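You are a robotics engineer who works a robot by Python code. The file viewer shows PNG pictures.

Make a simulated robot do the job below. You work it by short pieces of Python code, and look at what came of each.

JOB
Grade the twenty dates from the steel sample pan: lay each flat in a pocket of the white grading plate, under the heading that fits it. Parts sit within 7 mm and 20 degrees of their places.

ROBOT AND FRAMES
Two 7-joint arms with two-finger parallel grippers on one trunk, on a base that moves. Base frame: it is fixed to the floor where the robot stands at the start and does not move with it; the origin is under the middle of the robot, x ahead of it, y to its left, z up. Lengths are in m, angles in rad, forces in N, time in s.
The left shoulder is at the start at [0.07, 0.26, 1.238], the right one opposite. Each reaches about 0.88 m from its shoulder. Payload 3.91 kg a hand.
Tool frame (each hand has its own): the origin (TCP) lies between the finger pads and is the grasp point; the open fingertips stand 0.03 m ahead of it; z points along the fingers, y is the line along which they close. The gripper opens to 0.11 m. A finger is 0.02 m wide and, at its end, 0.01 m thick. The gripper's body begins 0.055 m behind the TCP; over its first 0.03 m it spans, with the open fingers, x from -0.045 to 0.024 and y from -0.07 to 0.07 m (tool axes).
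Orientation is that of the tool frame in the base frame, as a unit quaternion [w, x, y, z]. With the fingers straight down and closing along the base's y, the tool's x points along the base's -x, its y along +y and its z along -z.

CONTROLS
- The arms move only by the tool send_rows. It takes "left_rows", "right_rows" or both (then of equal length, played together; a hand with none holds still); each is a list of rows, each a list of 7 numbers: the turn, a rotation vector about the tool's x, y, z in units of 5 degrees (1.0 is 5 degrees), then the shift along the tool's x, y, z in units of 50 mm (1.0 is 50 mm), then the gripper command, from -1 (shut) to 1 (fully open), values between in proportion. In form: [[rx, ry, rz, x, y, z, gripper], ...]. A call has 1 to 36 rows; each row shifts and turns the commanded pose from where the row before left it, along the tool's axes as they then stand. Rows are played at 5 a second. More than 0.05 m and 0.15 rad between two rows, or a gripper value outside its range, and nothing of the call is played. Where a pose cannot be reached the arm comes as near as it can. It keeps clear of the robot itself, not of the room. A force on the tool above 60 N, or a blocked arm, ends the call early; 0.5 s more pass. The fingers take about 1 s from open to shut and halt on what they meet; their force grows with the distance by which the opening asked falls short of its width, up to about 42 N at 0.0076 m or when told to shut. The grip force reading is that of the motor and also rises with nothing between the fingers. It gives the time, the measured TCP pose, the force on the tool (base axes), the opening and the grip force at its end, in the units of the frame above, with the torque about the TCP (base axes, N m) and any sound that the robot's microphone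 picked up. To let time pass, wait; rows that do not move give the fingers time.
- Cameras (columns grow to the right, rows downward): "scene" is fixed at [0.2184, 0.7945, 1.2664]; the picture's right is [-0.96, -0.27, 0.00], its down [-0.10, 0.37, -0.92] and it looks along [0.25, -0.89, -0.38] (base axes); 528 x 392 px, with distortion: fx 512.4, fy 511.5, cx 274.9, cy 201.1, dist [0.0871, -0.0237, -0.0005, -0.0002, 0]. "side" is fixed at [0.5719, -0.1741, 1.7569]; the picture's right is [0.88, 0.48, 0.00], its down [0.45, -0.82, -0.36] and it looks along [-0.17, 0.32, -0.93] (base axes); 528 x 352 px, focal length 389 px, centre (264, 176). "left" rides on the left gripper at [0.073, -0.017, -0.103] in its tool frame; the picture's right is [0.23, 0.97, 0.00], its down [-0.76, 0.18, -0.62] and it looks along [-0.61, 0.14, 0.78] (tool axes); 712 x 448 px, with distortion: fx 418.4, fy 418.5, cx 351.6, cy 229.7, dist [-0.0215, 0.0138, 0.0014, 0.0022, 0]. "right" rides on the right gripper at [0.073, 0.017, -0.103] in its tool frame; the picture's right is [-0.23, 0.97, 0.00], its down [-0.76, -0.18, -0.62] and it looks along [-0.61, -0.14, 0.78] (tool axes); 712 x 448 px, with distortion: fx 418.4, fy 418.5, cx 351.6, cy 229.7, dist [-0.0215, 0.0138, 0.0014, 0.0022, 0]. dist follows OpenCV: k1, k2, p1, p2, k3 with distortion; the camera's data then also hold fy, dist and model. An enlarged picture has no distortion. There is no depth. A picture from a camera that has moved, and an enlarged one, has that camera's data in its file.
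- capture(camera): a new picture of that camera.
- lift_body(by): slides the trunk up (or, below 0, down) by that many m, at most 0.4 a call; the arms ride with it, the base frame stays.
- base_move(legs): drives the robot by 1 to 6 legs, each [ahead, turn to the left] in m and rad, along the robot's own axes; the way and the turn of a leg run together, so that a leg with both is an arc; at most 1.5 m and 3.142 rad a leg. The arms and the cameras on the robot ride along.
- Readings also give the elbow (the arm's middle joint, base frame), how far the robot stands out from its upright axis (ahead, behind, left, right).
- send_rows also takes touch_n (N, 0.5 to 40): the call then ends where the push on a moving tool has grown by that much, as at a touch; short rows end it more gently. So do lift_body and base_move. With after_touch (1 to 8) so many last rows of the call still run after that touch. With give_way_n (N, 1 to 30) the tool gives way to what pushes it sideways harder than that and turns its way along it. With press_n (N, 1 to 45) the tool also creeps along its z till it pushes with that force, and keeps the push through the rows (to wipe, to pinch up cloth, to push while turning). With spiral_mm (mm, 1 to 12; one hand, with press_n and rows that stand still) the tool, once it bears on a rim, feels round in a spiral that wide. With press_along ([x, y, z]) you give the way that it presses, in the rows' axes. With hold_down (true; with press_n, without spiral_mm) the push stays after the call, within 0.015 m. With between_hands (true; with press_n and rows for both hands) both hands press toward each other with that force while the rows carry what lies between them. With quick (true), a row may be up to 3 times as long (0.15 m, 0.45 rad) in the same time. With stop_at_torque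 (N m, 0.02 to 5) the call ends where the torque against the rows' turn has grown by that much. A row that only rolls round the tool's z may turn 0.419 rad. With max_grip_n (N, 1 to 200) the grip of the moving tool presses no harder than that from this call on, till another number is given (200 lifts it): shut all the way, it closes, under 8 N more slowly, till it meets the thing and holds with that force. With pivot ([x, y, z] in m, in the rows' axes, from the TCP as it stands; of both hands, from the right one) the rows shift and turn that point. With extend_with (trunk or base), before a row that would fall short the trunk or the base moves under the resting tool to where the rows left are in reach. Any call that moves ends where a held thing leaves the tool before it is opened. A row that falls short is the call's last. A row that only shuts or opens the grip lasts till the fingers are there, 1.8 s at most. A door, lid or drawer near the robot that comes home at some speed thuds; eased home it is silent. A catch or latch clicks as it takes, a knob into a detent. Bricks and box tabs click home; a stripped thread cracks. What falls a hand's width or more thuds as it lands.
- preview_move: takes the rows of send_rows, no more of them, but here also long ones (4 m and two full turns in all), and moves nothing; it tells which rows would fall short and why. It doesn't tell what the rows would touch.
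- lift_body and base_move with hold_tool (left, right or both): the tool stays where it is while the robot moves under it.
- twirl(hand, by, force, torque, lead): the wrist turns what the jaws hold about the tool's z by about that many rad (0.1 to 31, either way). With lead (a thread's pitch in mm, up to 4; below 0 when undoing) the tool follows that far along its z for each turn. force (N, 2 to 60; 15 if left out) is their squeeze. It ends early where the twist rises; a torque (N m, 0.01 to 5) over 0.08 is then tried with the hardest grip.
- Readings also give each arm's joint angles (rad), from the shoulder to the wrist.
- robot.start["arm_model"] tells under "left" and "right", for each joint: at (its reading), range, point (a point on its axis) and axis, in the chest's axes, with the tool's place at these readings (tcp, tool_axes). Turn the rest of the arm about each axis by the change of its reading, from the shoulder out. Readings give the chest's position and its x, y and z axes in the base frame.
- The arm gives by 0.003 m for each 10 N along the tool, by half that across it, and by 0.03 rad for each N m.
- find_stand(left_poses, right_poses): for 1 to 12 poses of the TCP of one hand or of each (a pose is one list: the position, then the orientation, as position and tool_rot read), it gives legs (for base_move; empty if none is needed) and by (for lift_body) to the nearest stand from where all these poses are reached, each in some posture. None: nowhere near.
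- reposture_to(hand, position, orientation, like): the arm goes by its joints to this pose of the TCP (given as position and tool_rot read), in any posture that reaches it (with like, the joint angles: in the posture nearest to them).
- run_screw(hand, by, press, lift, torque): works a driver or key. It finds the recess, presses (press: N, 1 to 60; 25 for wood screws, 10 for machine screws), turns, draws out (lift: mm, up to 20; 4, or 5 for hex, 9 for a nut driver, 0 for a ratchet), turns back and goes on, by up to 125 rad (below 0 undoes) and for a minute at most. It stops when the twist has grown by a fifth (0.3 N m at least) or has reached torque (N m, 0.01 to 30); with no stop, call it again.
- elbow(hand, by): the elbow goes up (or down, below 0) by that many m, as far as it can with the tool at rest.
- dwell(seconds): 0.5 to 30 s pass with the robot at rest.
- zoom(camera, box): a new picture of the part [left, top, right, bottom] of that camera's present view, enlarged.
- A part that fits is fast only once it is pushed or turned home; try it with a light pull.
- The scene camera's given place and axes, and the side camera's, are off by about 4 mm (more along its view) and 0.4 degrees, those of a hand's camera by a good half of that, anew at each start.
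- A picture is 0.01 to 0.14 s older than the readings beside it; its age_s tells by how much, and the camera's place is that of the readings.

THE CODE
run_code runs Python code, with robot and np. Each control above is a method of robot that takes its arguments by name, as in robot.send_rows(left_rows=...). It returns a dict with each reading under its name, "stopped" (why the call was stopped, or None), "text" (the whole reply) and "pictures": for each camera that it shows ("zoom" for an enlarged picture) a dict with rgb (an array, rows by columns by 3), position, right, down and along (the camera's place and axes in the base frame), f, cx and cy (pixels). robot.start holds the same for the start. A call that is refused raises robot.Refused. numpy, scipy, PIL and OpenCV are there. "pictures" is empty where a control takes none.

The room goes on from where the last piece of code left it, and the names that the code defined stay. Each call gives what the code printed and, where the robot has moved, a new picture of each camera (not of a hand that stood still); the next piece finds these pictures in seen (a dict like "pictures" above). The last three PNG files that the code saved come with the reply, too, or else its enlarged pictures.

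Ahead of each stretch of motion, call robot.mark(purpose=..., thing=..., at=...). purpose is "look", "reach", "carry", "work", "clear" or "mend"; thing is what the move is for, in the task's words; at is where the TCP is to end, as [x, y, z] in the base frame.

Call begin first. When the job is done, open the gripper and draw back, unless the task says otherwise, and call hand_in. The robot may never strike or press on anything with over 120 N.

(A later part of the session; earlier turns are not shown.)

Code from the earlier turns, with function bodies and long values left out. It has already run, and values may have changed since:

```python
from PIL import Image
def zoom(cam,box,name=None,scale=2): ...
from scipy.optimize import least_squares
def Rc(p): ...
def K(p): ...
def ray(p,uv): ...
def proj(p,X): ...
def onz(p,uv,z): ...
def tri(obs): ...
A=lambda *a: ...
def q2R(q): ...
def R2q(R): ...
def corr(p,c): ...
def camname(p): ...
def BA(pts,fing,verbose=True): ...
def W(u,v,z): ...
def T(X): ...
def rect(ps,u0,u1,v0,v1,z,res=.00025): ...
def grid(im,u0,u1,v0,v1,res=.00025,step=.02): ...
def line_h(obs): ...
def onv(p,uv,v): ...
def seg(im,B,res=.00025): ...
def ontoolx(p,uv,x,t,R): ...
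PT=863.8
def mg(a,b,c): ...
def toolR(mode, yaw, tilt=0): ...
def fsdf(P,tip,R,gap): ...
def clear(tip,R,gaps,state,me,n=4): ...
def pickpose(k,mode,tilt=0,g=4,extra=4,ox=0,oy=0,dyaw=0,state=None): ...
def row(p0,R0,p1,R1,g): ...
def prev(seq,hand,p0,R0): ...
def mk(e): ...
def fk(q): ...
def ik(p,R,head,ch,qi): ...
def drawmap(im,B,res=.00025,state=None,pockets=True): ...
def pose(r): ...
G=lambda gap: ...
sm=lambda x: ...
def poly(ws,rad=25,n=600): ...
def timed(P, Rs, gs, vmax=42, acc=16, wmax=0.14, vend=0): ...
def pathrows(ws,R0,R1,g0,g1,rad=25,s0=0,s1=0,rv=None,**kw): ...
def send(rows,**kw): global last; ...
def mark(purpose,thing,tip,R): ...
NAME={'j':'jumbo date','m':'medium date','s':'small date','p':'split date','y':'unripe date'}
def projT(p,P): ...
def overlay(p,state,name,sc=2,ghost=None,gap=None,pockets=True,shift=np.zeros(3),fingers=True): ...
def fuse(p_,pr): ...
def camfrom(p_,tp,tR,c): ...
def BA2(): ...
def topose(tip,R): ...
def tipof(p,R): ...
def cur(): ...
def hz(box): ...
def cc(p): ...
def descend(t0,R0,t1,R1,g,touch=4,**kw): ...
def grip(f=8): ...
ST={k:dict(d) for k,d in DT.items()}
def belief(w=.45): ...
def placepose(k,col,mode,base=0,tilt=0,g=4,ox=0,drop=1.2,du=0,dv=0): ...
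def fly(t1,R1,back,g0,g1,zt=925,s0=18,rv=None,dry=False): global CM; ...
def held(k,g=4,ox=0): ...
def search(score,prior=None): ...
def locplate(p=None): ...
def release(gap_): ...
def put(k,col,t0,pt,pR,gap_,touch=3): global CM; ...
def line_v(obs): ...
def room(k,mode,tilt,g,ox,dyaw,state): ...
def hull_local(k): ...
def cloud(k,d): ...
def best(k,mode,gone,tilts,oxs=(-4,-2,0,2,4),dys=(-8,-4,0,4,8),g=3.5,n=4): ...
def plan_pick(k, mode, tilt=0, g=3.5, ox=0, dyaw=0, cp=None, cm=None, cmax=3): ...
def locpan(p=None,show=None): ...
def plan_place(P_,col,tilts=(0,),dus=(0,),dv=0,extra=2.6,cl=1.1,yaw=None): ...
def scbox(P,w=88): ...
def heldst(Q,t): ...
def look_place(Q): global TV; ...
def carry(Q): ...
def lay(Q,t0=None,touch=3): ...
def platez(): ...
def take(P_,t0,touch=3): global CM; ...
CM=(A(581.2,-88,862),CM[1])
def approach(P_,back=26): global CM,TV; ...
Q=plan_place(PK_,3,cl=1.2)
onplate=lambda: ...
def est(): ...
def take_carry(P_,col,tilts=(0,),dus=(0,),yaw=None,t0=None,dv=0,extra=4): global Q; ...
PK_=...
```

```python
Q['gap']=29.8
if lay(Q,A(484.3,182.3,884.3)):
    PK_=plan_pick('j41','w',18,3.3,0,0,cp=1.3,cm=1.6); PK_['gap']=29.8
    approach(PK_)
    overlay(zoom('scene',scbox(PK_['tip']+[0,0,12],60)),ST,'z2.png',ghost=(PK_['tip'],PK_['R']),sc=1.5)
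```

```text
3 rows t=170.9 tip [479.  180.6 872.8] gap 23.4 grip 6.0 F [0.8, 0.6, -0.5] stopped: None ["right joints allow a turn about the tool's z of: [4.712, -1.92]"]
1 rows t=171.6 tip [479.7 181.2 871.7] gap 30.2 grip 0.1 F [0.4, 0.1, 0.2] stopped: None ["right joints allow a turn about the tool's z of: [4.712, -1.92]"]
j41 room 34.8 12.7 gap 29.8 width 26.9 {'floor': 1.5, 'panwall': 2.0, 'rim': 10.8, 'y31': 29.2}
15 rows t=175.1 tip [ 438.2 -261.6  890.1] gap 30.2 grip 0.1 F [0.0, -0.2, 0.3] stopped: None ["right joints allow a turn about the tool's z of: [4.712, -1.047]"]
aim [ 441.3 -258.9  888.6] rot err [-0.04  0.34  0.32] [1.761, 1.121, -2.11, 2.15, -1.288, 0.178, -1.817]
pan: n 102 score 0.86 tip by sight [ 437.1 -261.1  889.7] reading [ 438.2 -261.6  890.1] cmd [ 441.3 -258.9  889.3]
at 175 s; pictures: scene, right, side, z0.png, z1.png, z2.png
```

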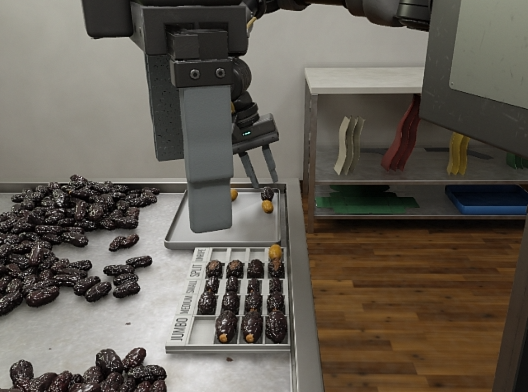

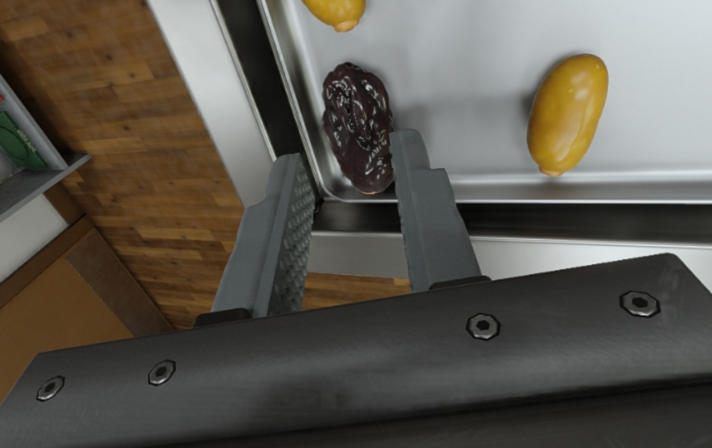

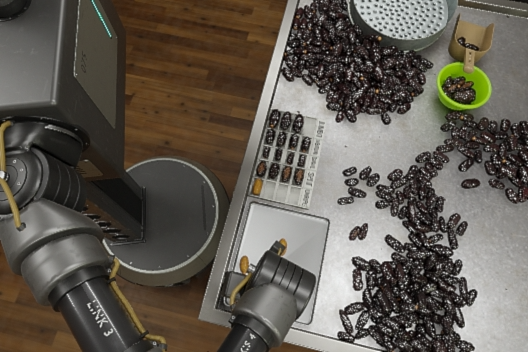

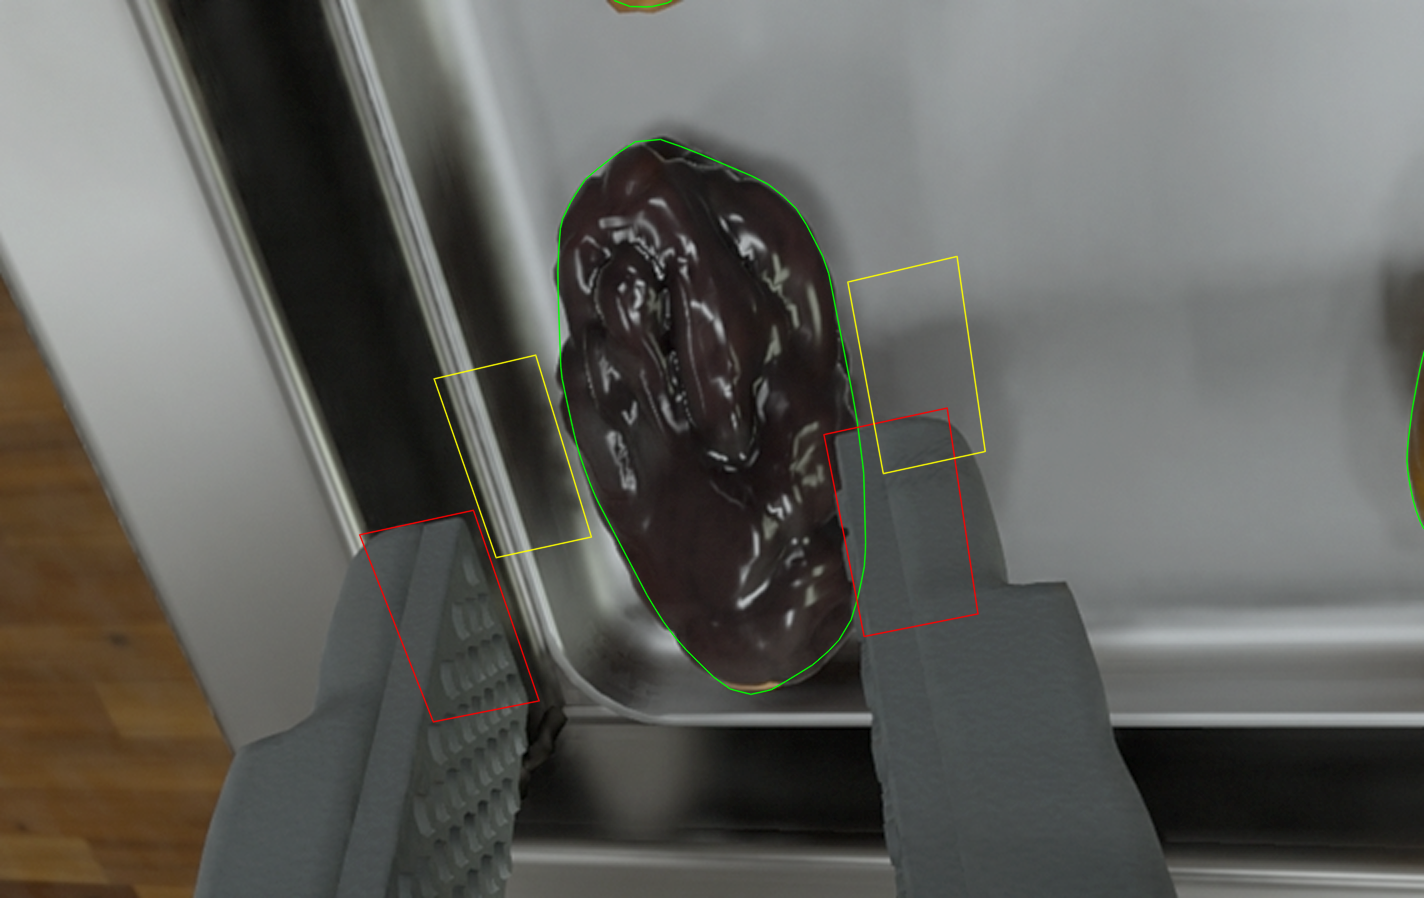

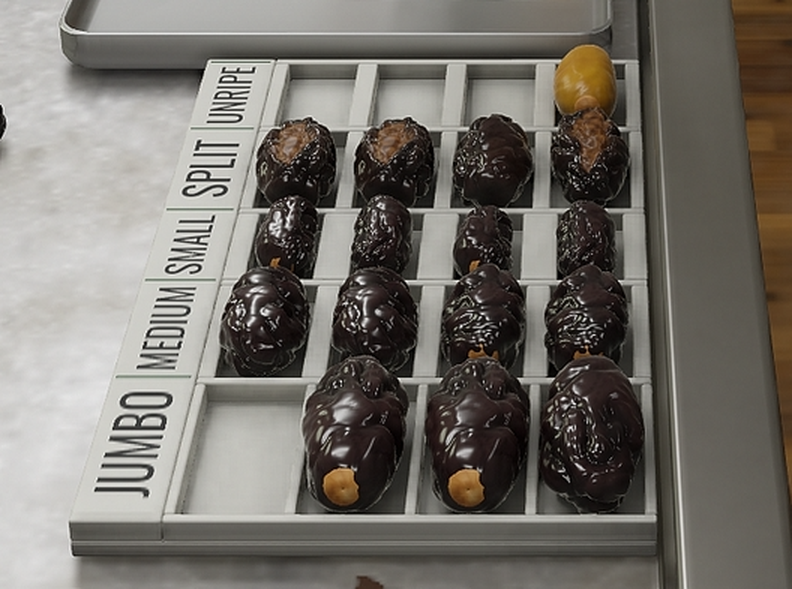

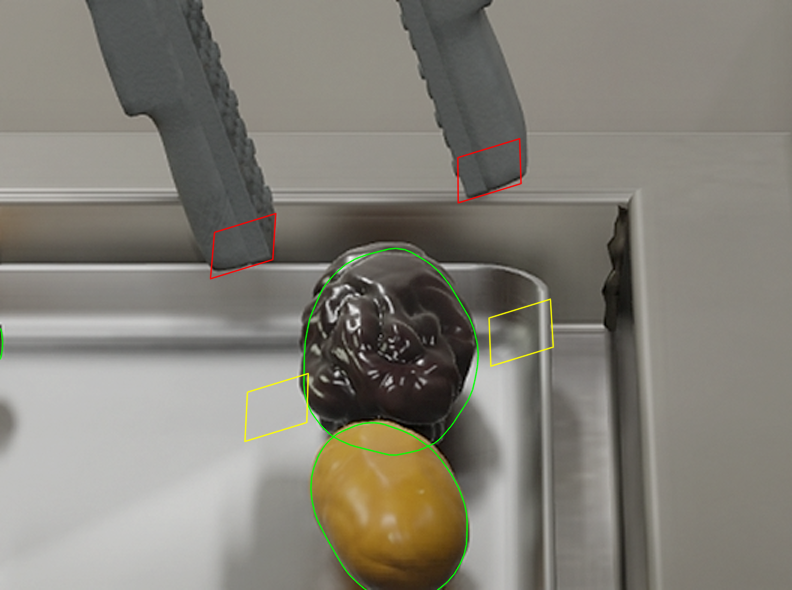

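```python
mid=PK_['tip']-PK_['R'][:,2]*14
CM=(CM[0],belief(.6)[1]); mark('reach',NAME['j'],PK_['tip'],PK_['R'])
r=descend(A(438.2,-260.7,889.8),CM[1],mid,PK_['R'],G(PK_['gap']),3); CM=(mid,PK_['R'])
TV=locpan(); t0=.65*TV+.35*cur()[0]; print(PK_['R'].T@(t0-mid))
if not r['stopped'] and abs((PK_['R'].T@(t0-mid))[1])<2:
    take_carry(PK_,3,tilts=(16,18,20),dus=(0,),dv=.4,extra=5,t0=t0)
```

```text
3 rows t=176.1 tip [ 438.9 -258.2  877.8] gap 30.2 grip 0.1 F [0.3, -1.1, -0.1] stopped: None ["right joints allow a turn about the tool's z of: [4.712, -1.047]"]
pan: n 109 score 0.81 tip by sight [ 437.6 -259.2  877.5] reading [ 438.9 -258.2  877.8] cmd [ 437.6 -259.   877.2]
[ 0.1143  0.333  -0.5025]
3 rows t=177.1 tip [ 434.4 -259.6  864.8] gap 30.2 grip 0.1 F [0.2, -0.2, -0.8] stopped: None ["right joints allow a turn about the tool's z of: [4.712, -1.047]"]
1 rows t=177.9 tip [ 434.8 -258.7  863.9] gap 23.0 grip 6.2 F [0.2, -0.1, 0.9] stopped: None ["right joints allow a turn about the tool's z of: [4.712, -1.047]"]
place j41 3 above floor 6.5 tilt 20 du 0 {'plate': 1.1, 'j44': 1.6, 'm34': 24.3, 'j24': 25.7}
15 rows t=181.3 tip [511.3 179.9 885.6] gap 22.9 grip 6.0 F [0.6, -0.3, 0.3] stopped: None ["right joints allow a turn about the tool's z of: [4.887, -1.745]"]
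aim [513.4 180.9 886. ] rot err [-0.03  0.   -0.02] [1.618, -0.141, -2.114, 0.918, -1.189, 0.709, -1.689]
plate: n 10 score 0.78 tip by sight [509.1 180.  888.6] reading [511.3 179.9 885.6] cmd [513.4 180.9 886. ]
at 181 s; pictures: scene, right, side, z2.png, z0.png, z1.png
```

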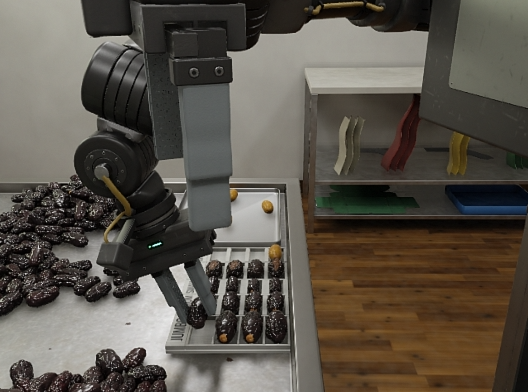

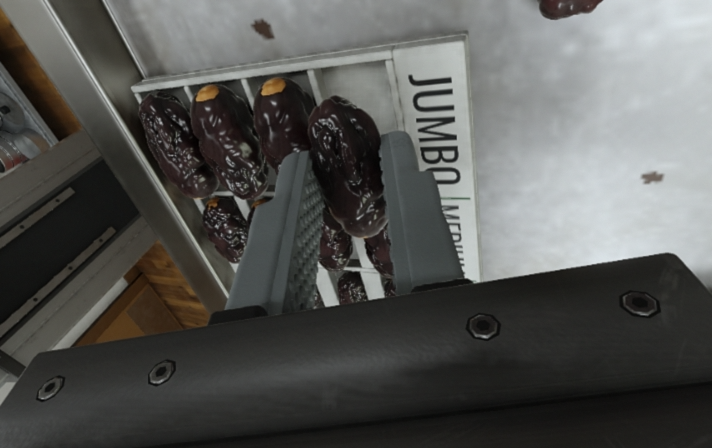

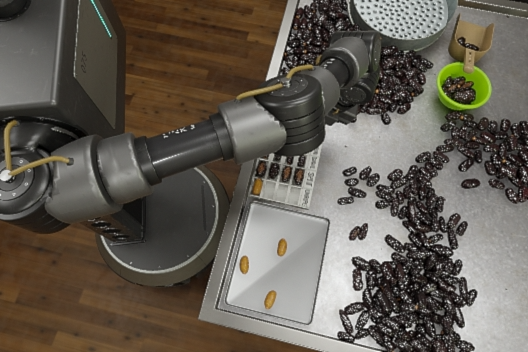

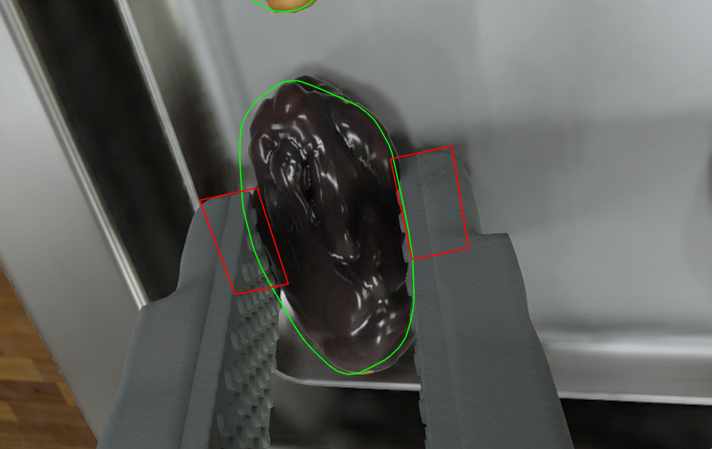

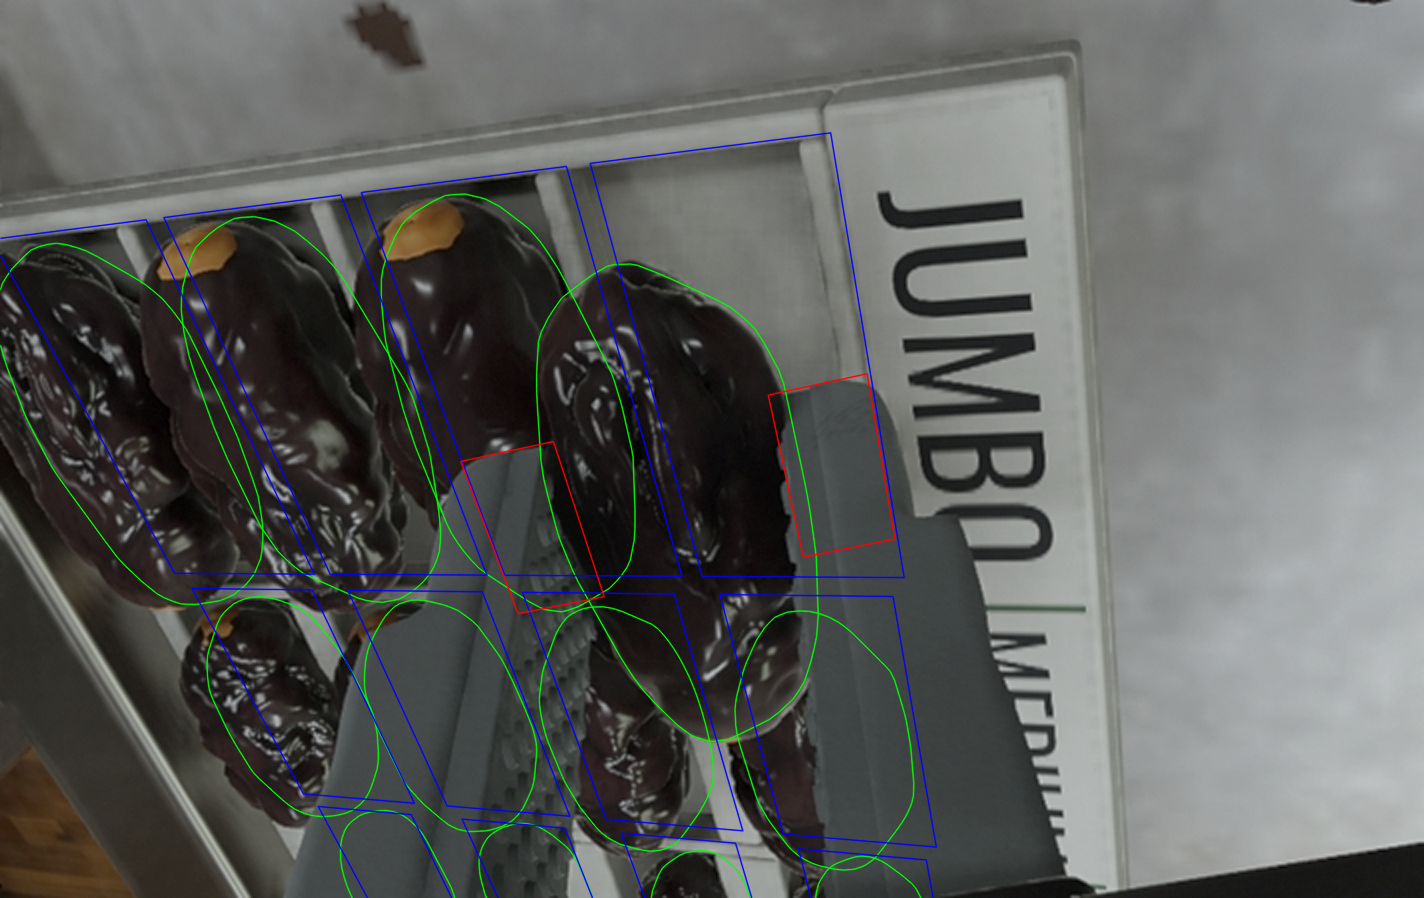

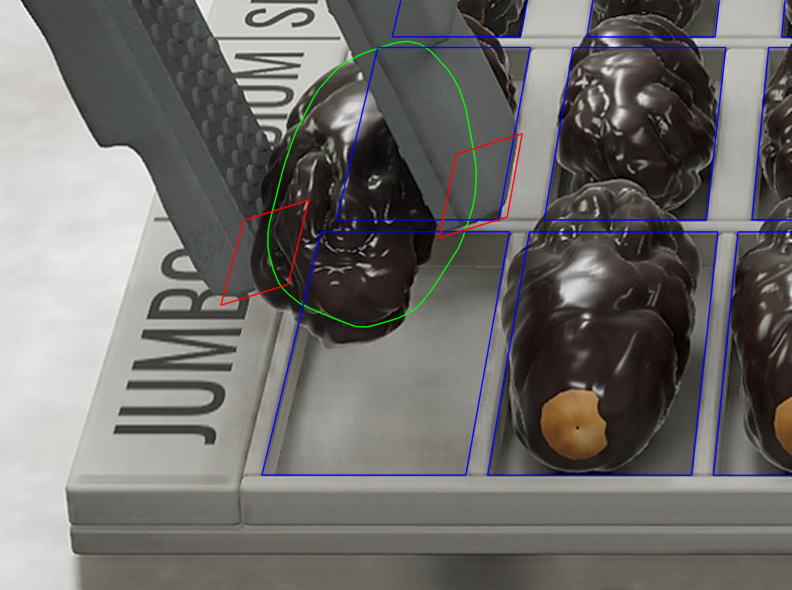

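```python
def locman(p,obs,sc=2):
    X=np.array([o[0] for o in obs],float); uv=np.array([o[1] for o in obs],float)/sc
    s=least_squares(lambda d:(projT(p,X+d)-uv).ravel(),np.zeros(3)); t=cur()[0]-s.x; print('tip by corners',np.round(t,1),'res',np.round(s.fun,1)); return t
TV=locman(hz([150,20,570,284]),[((524,208.5,PT),(800,141)),((493,208.5,PT),(537,175)),((462,208.5,PT),(312,203)),((431,208.5,PT),(118,229)),((549,150.1,864.4),(1085,609)),((472.8,222.9,852.8),(386,36))])
Image.fromarray(np.zeros((8,8,3),np.uint8)).save('z0.png')
```

```text
tip by corners [511.4 179.6 885.7] res [ 0.3  0.6 -0.2  0.1 -0.2  0.2 -0.2 -0.6 -0.5  0.2  0.6 -0.6]
at 181 s; pictures: z0.png
```

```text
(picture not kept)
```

```python
Q['gap']=29.3; Q['tip']+=[0,.2,-.3]
if lay(Q,A(512.1,180.0,885.8)):
    overlay(hz([150,20,570,284]),ST,'z2.png',sc=1)
    PK_=plan_pick('y23','w',12,3.4,0,0,cp=2.2,cm=2.3)
    approach(PK_)
```

```text
3 rows t=182.4 tip [507.7 182.2 872.4] gap 22.9 grip 5.4 F [-0.3, 0.8, -0.4] stopped: None ["right joints allow a turn about the tool's z of: [4.887, -1.745]"]
1 rows t=182.9 tip [509.3 181.8 872.4] gap 29.4 grip 0.1 F [0.8, -0.4, 0.4] stopped: None ["right joints allow a turn about the tool's z of: [4.887, -1.745]"]
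y23 room 69.7 78.6 gap 25.5 width 21.0 {'floor': 2.4}
12 rows t=185.8 tip [ 514.7 -139.1  884.2] gap 26.3 grip 0.0 F [-0.1, 0.7, 0.6] stopped: None ["right joints allow a turn about the tool's z of: [4.712, -1.396]"]
aim [ 513.2 -142.2  887.4] rot err [-0.26  0.14 -0.  ] [1.744, 0.75, -2.1, 1.922, -1.169, 0.188, -1.709]
pan: n 72 score 0.79 tip by sight [ 513.1 -141.   884.3] reading [ 514.7 -139.1  884.2] cmd [ 513.2 -142.2  884.8]
at 186 s; pictures: scene, right, side, z2.png, z0.png, z1.png
```

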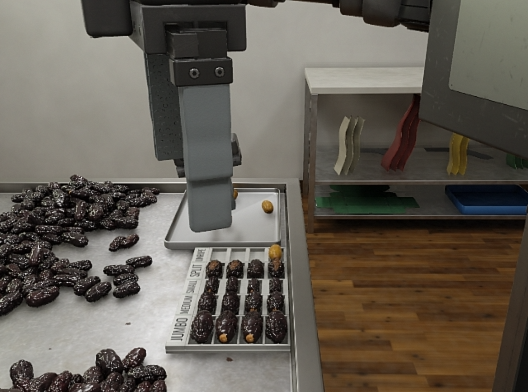

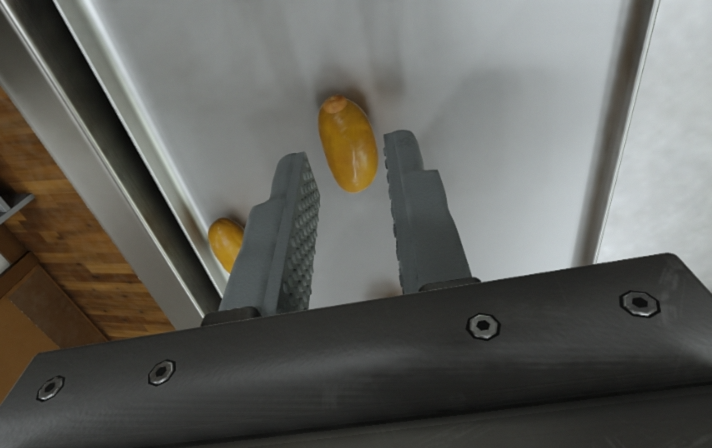

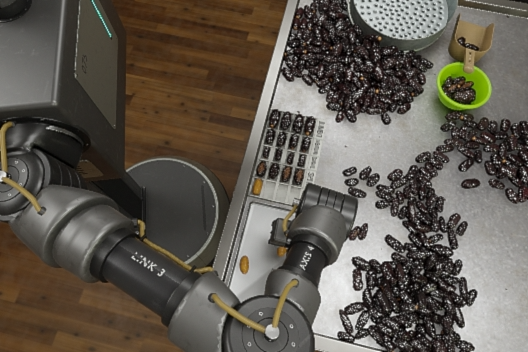

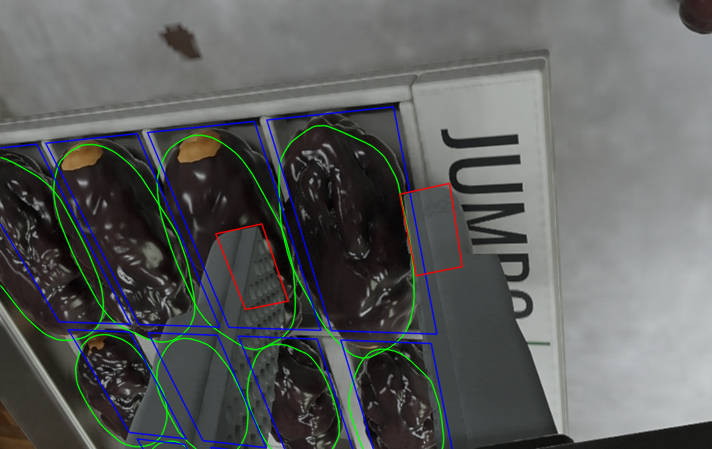

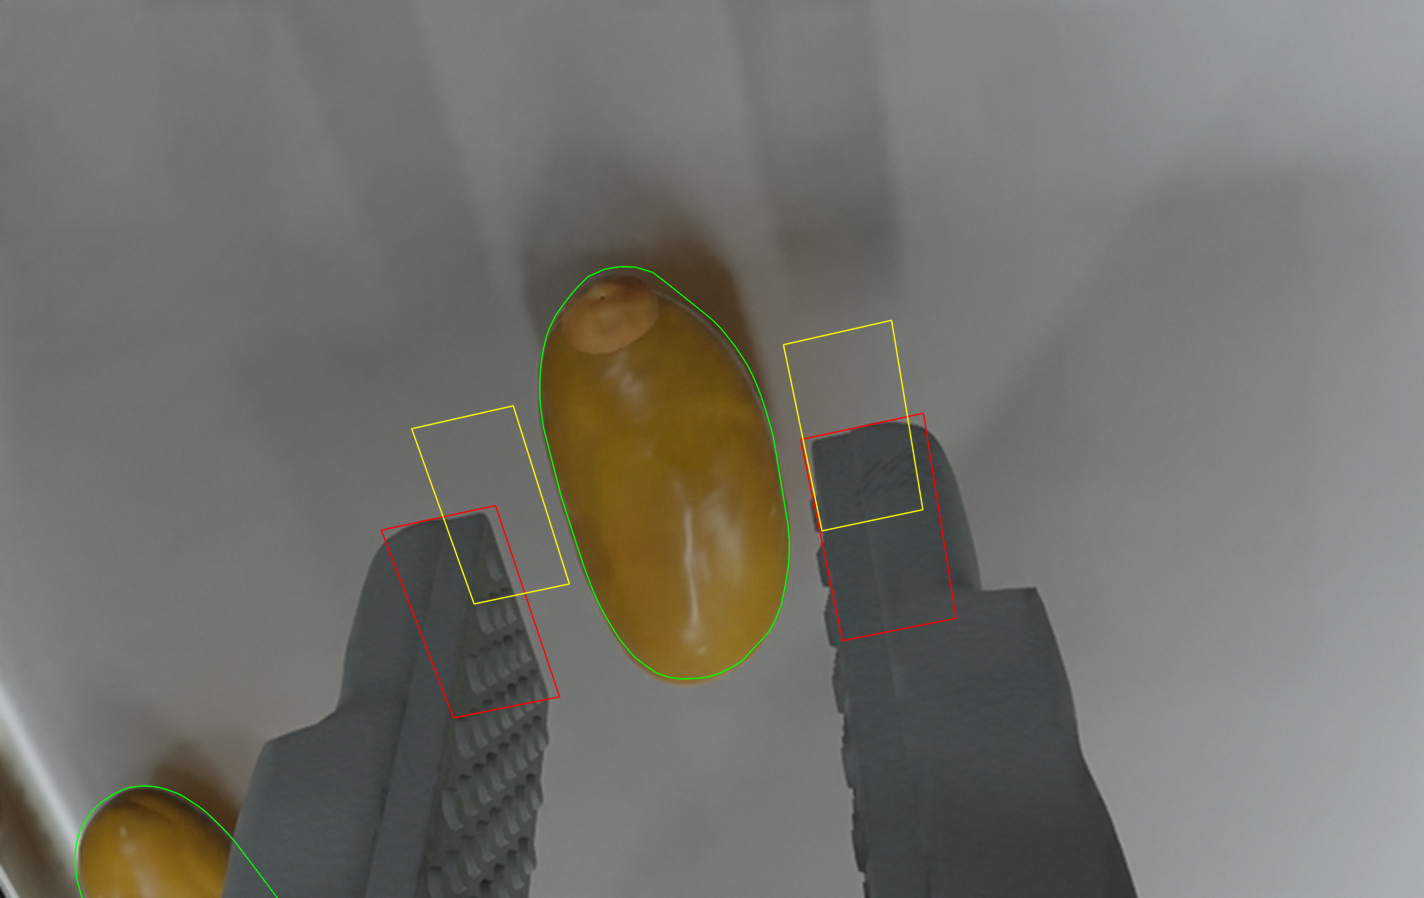

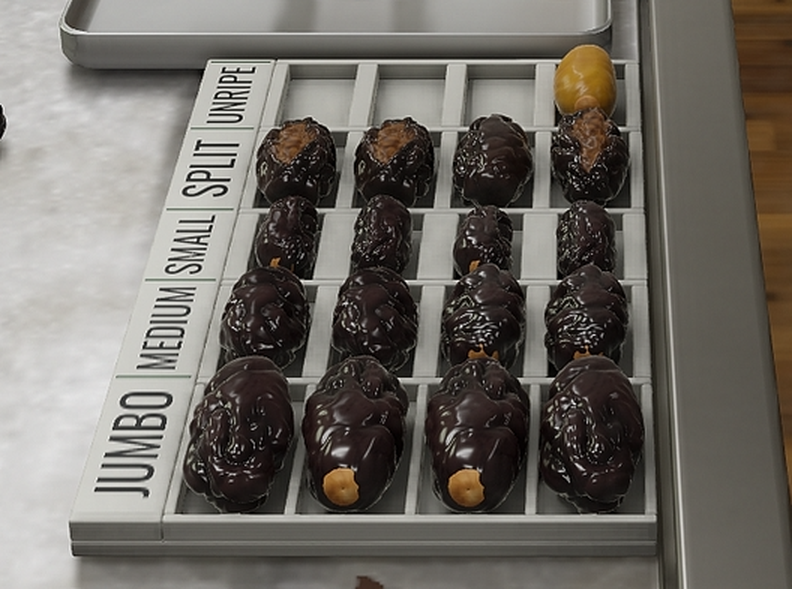

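```python
take_carry(PK_,1,tilts=(12,14,16),dus=(0,),extra=3.6,t0=A(513.5,-140.6,884.4))
```

```text
5 rows t=187.2 tip [ 509.6 -143.6  865.9] gap 26.3 grip 0.1 F [-0.3, 0.1, 0.4] stopped: None ["right joints allow a turn about the tool's z of: [4.712, -1.222]"]
1 rows t=188.1 tip [ 509.6 -143.6  865.7] gap 19.7 grip 9.5 F [-0.6, -0.1, 0.6] stopped: None ["right joints allow a turn about the tool's z of: [4.712, -1.222]"]
place y23 1 above floor 5.8 tilt 14 du 0 {'y12': 1.1, 'plate': 1.6, 'p35': 17.5, 'p25': 17.9}
8 rows t=190.2 tip [450.7 -12.8 884. ] gap 19.7 grip 10.0 F [1.1, -0.5, -0.2] stopped: None ["right joints allow a turn about the tool's z of: [4.363, -1.745]"]
aim [450.9 -12.1 883.8] rot err [ 0.07 -0.09 -0.12] [1.674, 0.45, -1.998, 1.946, -1.122, 0.188, -1.323]
plate: n 69 score 0.80 tip by sight [449.6 -13.1 884. ] reading [450.7 -12.8 884. ] cmd [450.9 -12.1 883.8]
at 190 s; pictures: scene, right, side, z2.png, z0.png, z1.png
```

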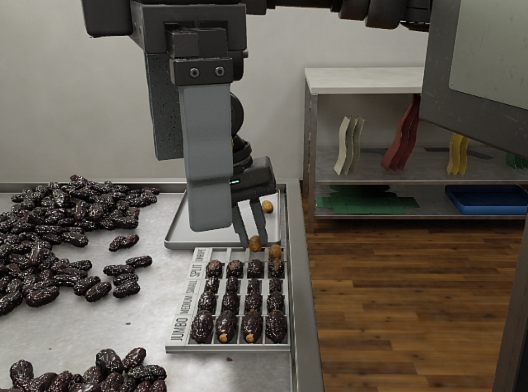

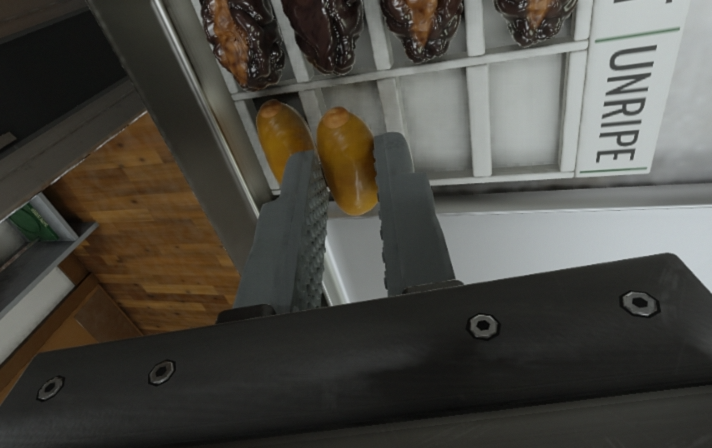

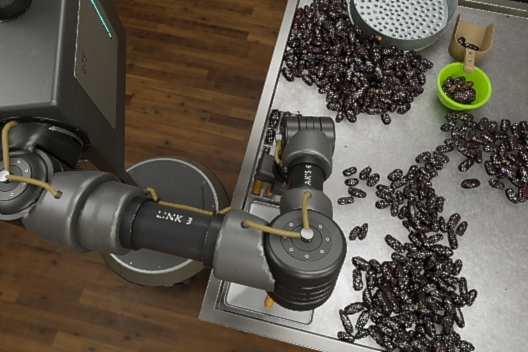

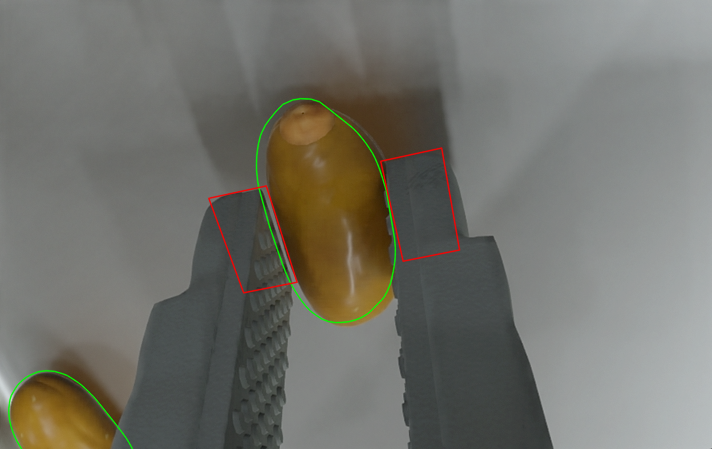

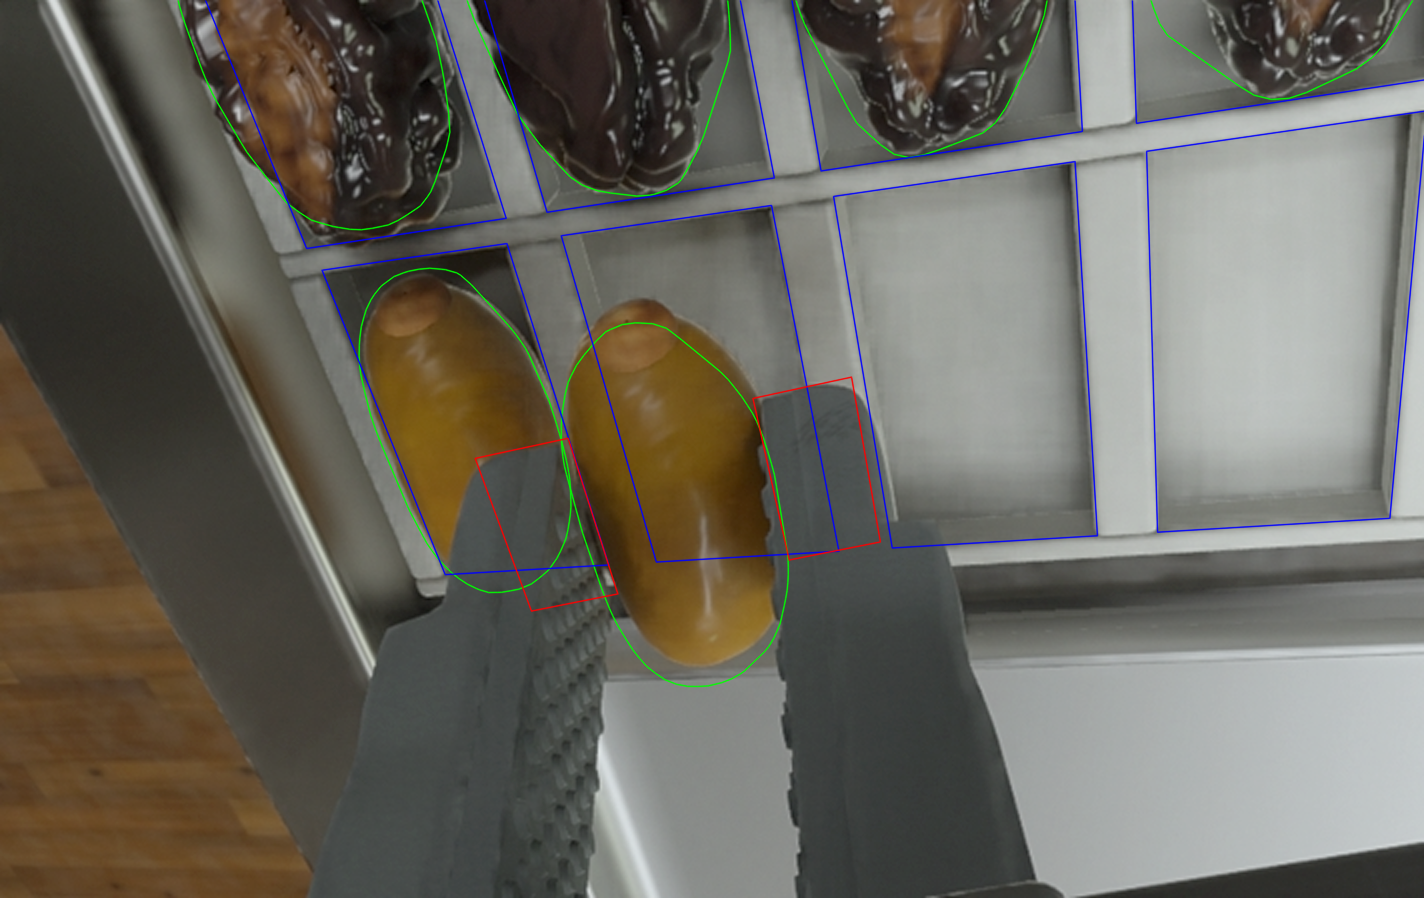

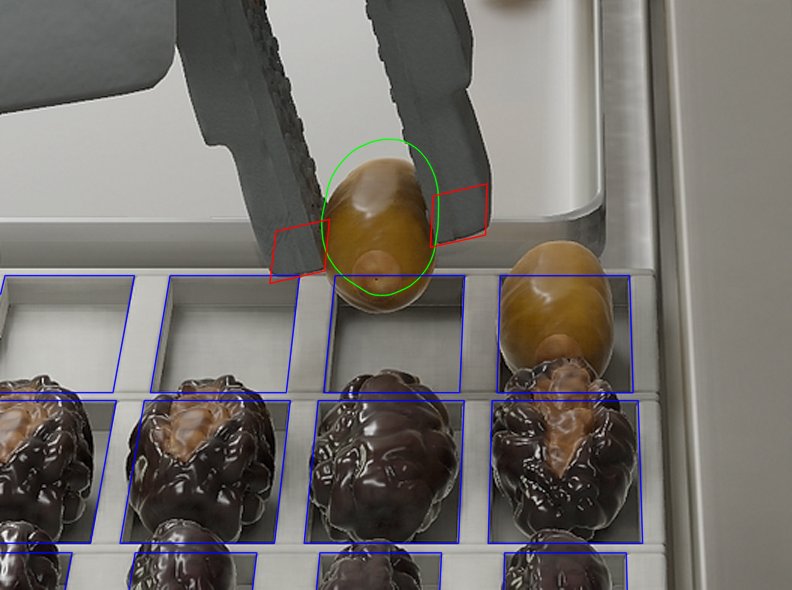

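```python
Q['tip']+=[.5,-1.5,0]; Q['gap']=24
if lay(Q,est()):
    overlay(hz([150,20,570,284]),ST,'z2.png',sc=1)
    best('y31','w',[],(15,17,19),g=2.8); best('y31','e',[],(0,))
    for t,ox,dy in [(17,0,0),(17,-2,-3),(18,0,-4),(18,-3,0)]: PK_=plan_pick('y31','w',t,2.8,ox,dy,cp=1.3,cm=1.6)
```

```text
3 rows t=191.3 tip [448.9 -14.4 871.6] gap 19.7 grip 9.3 F [-0.1, -0.3, -0.7] stopped: None ["right joints allow a turn about the tool's z of: [4.363, -1.745]"]
1 rows t=191.8 tip [448.5 -14.5 871.8] gap 23.6 grip 0.0 F [0.4, -0.6, -0.1] stopped: None ["right joints allow a turn about the tool's z of: [4.363, -1.745]"]
y31 w [] [(19, 0, -4, 78.2, 14.0), (19, -4, 0, 78.7, 14.7), (19, -2, -4, 78.2, 14.3), (19, 0, -8, 77.8, 14.2)]
y31 e [] [(0, 0, 0, 12.6, 58.3), (0, -2, 0, 21.3, 58.7), (0, 0, -4, 30.4, 57.9), (0, -4, 0, 30.1, 59.2)]
y31 room 78.7 -2.2 gap 23.9 width 21.0 {'panwall': -0.0, 'floor': 1.7, 'rim': 11.2}
y31 room 78.3 -1.4 gap 24.3 width 21.4 {'panwall': 0.2, 'floor': 1.6, 'rim': 11.8}
y31 room 78.2 -1.3 gap 24.4 width 21.5 {'panwall': 0.4, 'floor': 1.2, 'rim': 11.6}
y31 room 78.7 -1.0 gap 23.9 width 21.0 {'panwall': 0.5, 'floor': 1.4, 'rim': 12.0}
at 192 s; pictures: scene, right, side, z1.png, z2.png
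```

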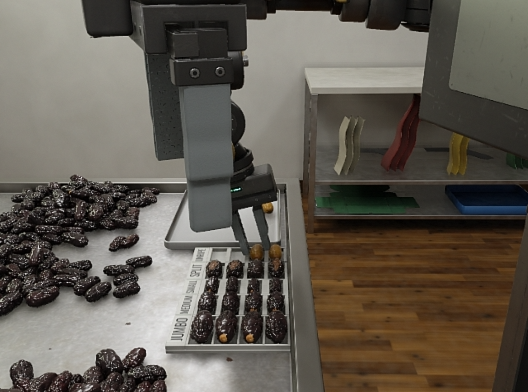

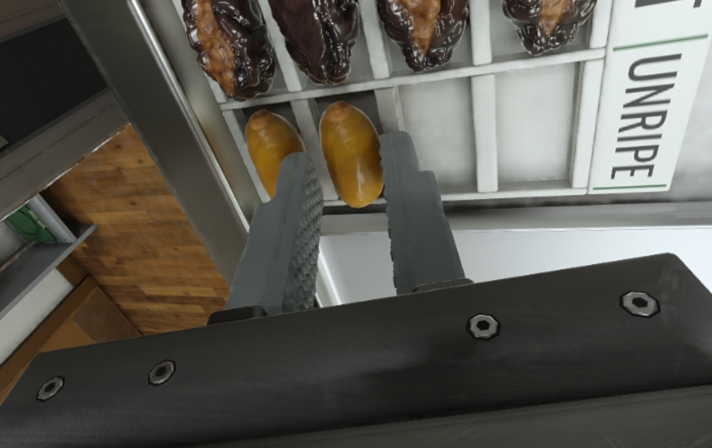

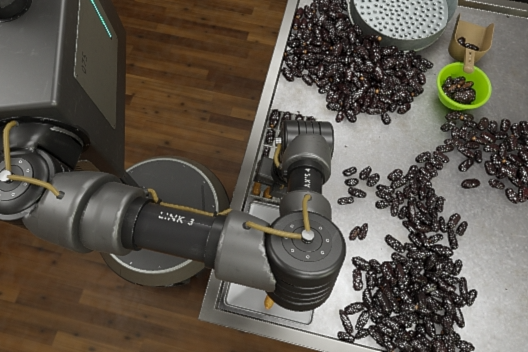

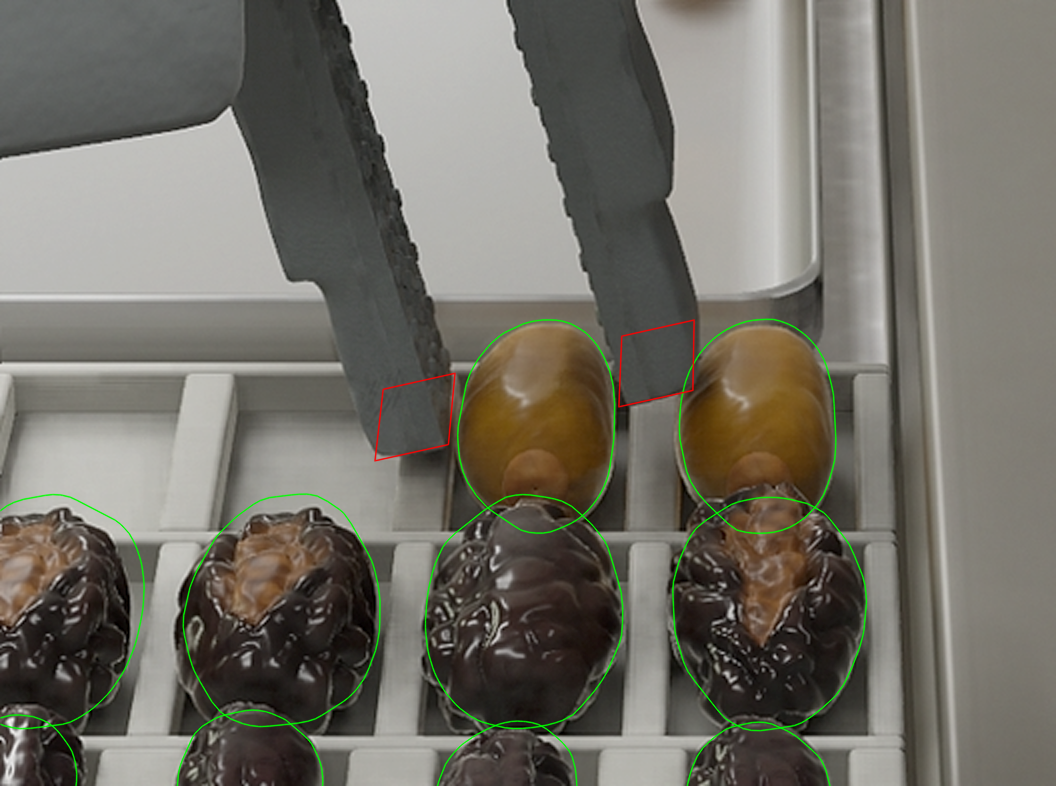

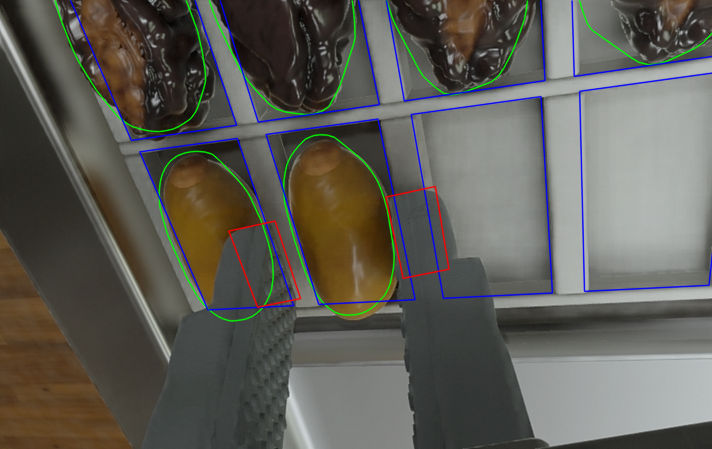

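```python
PK_=plan_pick('y31','w',18,2.3,-2,-1,cp=2.7,cm=3)
approach(PK_,22)
overlay(zoom('scene',scbox(PK_['tip']+[0,0,12],60)),ST,'z2.png',ghost=(PK_['tip'],PK_['R']),sc=1.5)
```

```text
y31 room 78.6 14.3 gap 26.8 width 21.1 {'panwall': 1.0, 'floor': 1.4, 'rim': 10.7}
9 rows t=194.1 tip [ 441.8 -199.8  884.5] gap 26.5 grip 0.1 F [-0.4, 0.0, -0.2] stopped: None ["right joints allow a turn about the tool's z of: [4.712, -1.222]"]
aim [ 439.8 -201.   884.3] rot err [ 0.07  0.15 -0.05] [1.761, 0.88, -2.164, 2.138, -1.201, 0.18, -1.812]
pan: n 66 score 0.73 tip by sight [ 440.4 -200.4  884.1] reading [ 441.8 -199.8  884.5] cmd [ 439.8 -201.   884.1]
at 194 s; pictures: scene, right, side, z0.png, z1.png, z2.png
```

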